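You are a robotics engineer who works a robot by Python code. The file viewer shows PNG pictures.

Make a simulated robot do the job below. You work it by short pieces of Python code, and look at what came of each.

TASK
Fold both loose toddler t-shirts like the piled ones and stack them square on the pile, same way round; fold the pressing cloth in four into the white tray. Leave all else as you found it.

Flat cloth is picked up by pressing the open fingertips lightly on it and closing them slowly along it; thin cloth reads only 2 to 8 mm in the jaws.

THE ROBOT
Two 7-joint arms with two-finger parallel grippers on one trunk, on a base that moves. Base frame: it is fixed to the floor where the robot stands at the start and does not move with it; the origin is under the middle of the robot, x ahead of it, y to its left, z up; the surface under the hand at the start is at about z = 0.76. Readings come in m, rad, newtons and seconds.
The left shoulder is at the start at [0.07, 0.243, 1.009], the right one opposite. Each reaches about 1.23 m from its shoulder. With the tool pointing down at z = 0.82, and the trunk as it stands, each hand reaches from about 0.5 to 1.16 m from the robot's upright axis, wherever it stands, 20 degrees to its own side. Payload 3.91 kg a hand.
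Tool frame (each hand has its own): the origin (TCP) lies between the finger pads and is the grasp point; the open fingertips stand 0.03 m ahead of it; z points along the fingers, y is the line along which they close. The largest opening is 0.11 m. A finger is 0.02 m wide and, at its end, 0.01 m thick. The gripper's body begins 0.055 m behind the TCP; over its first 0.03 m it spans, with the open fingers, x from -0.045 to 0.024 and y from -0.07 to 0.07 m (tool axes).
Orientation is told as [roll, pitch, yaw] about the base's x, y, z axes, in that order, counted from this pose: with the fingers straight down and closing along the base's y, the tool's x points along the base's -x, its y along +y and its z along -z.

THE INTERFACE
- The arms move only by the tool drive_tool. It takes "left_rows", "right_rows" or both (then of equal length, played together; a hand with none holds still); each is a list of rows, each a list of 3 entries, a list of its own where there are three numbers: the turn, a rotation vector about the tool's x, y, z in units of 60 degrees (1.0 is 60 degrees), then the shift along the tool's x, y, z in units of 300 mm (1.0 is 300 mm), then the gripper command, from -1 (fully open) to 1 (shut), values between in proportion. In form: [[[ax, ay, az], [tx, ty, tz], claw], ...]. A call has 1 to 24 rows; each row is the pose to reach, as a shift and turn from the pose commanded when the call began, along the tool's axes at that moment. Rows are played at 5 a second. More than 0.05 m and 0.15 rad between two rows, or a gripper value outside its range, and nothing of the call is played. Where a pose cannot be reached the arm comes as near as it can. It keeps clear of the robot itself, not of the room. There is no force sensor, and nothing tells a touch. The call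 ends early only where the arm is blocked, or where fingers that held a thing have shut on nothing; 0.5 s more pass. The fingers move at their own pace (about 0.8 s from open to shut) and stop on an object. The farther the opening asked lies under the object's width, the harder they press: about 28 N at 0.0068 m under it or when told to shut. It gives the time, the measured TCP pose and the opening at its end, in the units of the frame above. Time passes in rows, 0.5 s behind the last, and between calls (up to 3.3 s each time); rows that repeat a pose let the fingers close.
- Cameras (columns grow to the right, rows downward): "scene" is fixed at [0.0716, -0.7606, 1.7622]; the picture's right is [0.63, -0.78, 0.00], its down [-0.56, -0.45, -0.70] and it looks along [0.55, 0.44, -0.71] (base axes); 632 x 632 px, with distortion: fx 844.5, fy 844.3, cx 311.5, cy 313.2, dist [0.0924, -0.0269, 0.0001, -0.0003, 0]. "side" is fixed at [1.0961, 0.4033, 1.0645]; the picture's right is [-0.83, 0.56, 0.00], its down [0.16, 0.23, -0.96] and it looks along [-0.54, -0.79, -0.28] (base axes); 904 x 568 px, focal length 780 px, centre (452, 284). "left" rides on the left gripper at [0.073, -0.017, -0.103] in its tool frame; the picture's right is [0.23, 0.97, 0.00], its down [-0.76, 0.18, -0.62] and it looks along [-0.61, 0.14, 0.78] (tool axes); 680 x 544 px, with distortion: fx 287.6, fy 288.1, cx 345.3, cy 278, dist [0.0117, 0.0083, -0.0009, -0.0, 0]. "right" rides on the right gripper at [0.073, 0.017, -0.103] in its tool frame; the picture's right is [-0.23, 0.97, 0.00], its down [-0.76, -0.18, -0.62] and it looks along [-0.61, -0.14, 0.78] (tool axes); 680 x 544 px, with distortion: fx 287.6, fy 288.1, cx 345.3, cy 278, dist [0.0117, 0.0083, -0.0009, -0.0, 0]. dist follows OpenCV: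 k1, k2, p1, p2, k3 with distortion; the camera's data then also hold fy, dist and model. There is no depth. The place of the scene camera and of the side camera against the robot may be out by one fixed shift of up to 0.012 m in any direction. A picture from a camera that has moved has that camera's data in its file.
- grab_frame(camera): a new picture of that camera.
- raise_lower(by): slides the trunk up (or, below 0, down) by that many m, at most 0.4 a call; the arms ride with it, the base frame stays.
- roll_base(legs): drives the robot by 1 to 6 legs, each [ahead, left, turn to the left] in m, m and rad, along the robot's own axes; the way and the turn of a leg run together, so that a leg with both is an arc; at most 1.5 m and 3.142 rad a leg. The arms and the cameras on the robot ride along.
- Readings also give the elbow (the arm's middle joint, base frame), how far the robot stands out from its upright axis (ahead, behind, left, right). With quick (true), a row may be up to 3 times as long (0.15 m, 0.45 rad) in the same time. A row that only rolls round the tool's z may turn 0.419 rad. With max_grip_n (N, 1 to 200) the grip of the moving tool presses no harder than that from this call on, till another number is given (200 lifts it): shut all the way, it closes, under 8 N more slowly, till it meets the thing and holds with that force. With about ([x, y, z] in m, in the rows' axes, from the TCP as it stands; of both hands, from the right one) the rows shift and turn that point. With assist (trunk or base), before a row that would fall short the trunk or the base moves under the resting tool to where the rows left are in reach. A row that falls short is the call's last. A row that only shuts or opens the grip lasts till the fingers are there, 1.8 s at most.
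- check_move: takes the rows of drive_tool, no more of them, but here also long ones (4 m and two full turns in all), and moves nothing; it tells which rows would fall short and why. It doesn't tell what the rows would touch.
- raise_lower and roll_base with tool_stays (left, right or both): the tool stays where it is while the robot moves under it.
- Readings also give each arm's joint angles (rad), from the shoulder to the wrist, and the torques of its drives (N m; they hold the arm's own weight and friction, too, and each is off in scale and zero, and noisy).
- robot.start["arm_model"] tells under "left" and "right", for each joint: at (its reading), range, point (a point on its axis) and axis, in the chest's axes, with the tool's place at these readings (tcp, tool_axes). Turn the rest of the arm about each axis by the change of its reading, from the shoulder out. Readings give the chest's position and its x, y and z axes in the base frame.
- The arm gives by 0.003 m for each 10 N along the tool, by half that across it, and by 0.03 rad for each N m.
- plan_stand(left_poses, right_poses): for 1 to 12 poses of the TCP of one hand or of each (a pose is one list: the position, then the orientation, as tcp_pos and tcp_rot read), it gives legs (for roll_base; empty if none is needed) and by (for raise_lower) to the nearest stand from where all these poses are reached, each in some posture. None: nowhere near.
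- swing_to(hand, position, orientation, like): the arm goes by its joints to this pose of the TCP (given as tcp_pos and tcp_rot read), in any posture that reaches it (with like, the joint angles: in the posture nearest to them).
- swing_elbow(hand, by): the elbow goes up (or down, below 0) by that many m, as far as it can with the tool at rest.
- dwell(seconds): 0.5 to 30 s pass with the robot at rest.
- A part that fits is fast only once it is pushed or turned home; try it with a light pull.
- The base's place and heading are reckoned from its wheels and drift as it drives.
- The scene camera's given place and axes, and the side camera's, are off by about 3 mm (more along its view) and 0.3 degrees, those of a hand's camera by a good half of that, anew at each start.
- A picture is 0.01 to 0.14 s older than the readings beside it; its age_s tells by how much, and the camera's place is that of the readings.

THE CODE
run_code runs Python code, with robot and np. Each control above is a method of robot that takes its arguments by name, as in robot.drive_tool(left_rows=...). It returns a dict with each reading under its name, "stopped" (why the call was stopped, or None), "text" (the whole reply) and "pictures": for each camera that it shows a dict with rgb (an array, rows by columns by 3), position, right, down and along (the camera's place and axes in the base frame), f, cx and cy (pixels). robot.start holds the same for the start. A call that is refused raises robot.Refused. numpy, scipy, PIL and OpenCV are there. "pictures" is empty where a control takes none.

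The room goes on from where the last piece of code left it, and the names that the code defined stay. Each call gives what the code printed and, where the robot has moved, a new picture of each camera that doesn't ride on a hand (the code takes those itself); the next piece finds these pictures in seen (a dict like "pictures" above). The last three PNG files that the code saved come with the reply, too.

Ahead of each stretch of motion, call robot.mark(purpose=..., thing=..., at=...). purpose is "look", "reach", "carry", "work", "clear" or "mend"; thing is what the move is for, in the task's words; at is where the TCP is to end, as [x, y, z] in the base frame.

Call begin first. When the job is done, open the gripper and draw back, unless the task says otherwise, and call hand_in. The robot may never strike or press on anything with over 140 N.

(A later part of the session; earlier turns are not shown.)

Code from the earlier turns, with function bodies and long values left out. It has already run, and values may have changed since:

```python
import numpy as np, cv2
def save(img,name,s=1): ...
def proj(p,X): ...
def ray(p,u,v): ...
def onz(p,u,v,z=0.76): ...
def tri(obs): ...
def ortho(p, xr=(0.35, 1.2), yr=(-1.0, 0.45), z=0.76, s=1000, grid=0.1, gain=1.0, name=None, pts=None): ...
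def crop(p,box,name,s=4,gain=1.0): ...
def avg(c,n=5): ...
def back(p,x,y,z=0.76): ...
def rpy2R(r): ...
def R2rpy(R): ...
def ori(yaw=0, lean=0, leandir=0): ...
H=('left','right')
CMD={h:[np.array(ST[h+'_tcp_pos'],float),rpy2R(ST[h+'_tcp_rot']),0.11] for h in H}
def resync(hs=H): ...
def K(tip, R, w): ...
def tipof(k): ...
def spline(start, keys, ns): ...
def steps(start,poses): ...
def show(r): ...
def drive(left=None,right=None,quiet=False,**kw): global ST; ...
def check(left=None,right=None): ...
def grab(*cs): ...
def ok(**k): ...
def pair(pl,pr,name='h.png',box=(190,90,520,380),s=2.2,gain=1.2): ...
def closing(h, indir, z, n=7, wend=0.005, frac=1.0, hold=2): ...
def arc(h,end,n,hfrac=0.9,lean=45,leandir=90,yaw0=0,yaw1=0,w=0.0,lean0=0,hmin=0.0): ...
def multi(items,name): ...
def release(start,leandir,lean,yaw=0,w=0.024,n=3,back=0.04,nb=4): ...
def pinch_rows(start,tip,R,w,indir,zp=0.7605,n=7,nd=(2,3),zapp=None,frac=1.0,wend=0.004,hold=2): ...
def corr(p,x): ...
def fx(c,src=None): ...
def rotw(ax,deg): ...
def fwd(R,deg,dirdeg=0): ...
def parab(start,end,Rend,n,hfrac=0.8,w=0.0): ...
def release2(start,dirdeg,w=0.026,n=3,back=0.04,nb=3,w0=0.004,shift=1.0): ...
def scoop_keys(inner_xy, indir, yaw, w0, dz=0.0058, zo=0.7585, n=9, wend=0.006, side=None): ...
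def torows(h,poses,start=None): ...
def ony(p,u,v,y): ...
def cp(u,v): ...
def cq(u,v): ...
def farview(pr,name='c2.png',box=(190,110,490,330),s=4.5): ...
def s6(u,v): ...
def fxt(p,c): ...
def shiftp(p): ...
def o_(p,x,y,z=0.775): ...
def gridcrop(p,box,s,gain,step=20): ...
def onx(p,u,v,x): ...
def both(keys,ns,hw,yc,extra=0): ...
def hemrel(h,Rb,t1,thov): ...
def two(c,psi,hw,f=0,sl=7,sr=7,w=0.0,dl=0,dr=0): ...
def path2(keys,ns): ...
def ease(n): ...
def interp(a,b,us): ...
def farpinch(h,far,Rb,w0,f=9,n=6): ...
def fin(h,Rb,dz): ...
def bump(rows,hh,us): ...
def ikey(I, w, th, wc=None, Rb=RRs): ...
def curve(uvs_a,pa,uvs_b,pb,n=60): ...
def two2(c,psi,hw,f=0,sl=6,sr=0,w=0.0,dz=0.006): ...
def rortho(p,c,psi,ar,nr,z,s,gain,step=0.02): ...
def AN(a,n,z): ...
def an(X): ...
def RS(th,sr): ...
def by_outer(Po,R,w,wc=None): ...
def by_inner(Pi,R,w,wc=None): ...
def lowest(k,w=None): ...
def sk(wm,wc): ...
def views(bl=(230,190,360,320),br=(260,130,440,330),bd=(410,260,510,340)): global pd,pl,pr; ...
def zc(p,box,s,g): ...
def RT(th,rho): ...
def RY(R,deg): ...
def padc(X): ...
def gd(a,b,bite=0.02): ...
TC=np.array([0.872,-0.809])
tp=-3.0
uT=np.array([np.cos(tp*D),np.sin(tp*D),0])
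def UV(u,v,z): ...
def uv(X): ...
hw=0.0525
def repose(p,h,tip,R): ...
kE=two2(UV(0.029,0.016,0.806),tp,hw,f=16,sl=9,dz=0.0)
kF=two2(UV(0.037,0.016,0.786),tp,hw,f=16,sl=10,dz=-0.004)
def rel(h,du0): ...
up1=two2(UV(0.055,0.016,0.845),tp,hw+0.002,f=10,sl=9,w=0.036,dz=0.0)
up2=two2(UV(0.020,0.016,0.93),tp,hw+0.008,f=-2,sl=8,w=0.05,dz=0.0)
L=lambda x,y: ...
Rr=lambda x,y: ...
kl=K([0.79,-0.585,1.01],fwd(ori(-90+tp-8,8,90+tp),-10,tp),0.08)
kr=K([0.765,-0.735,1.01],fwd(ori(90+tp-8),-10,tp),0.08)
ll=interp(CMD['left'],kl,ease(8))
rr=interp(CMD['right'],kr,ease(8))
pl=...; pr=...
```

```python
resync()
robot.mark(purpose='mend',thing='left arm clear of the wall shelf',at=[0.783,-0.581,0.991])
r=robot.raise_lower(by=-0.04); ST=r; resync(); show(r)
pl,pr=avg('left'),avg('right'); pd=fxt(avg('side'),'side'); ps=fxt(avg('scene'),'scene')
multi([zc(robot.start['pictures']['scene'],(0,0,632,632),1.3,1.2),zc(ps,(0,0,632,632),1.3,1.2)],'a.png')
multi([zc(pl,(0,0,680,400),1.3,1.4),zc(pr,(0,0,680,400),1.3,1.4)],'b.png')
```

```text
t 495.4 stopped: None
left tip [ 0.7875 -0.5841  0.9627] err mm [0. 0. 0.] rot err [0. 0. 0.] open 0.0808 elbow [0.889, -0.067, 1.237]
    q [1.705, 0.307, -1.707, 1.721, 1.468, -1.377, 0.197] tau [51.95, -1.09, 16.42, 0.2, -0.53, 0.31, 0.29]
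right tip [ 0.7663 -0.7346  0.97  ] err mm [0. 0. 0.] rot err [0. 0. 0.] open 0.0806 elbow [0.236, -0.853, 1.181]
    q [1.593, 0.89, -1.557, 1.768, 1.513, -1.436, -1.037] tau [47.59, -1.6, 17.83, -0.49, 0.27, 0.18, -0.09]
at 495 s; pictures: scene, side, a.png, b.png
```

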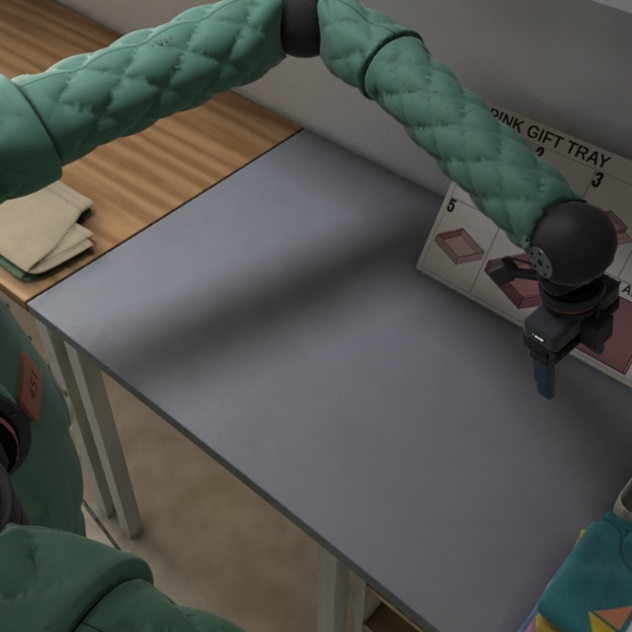

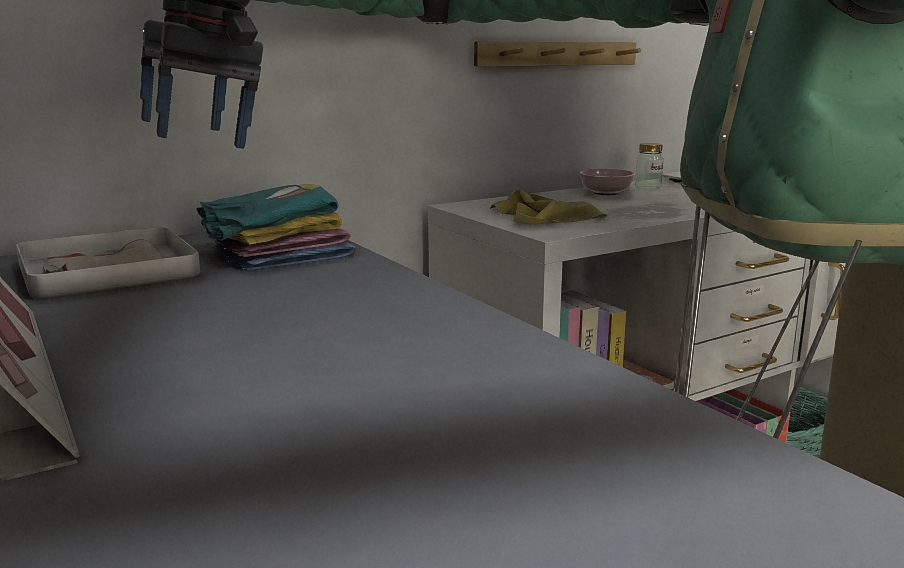

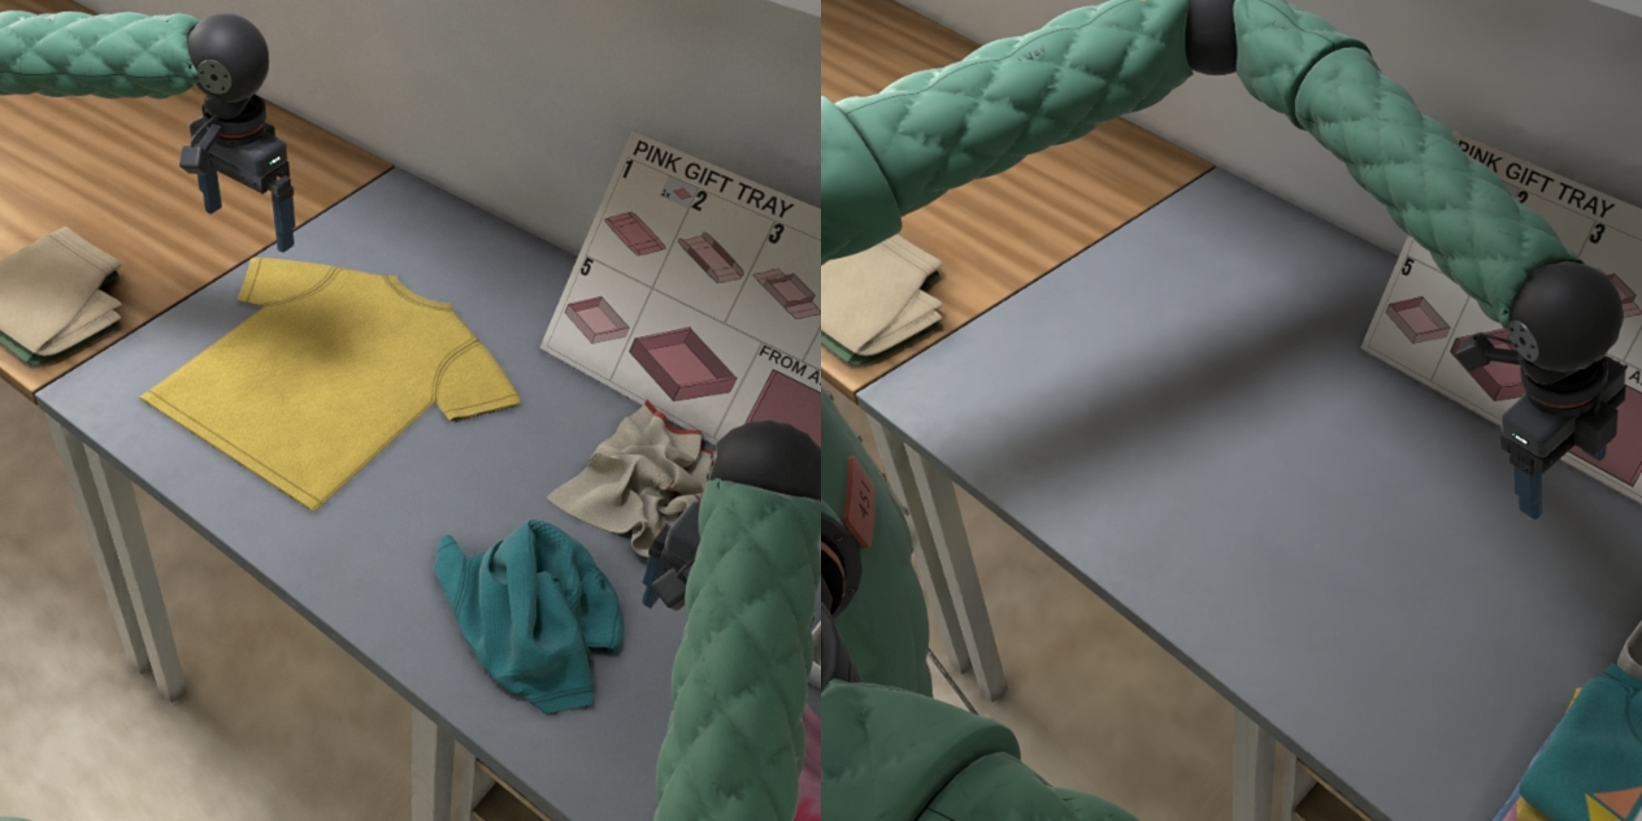

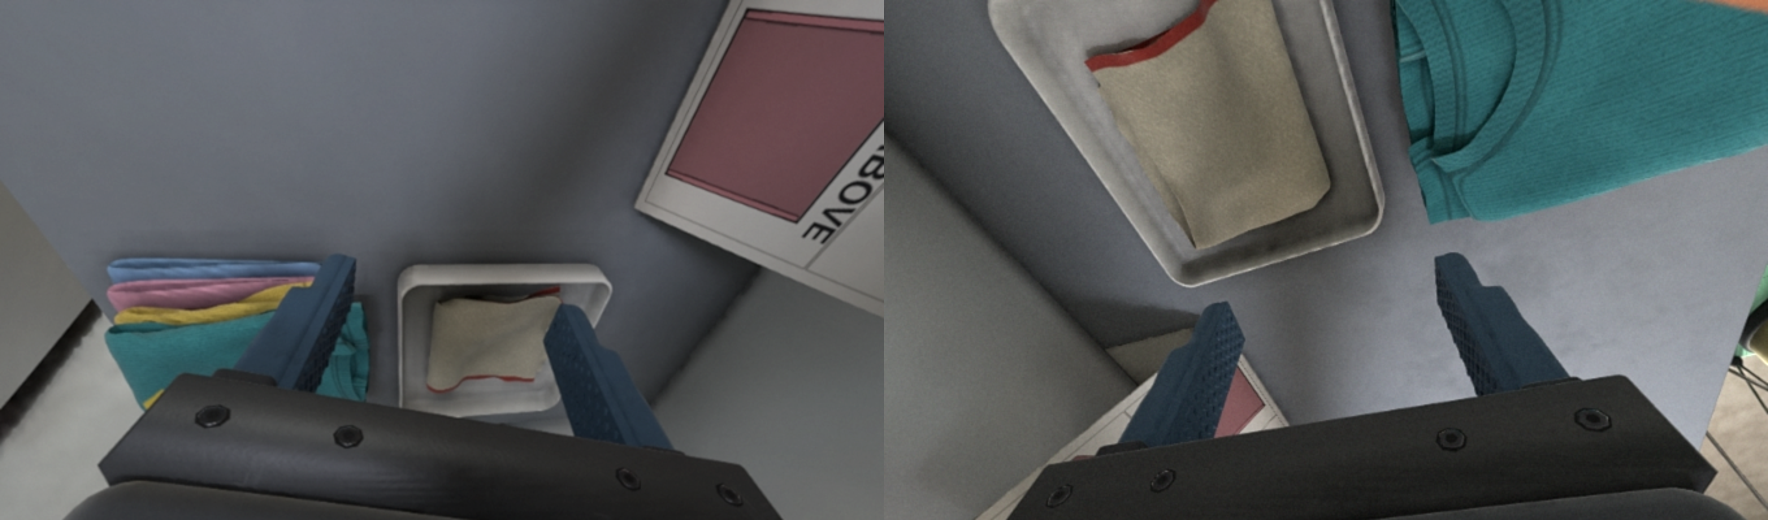

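Request:
hand_in()

```text
Handed in.
```

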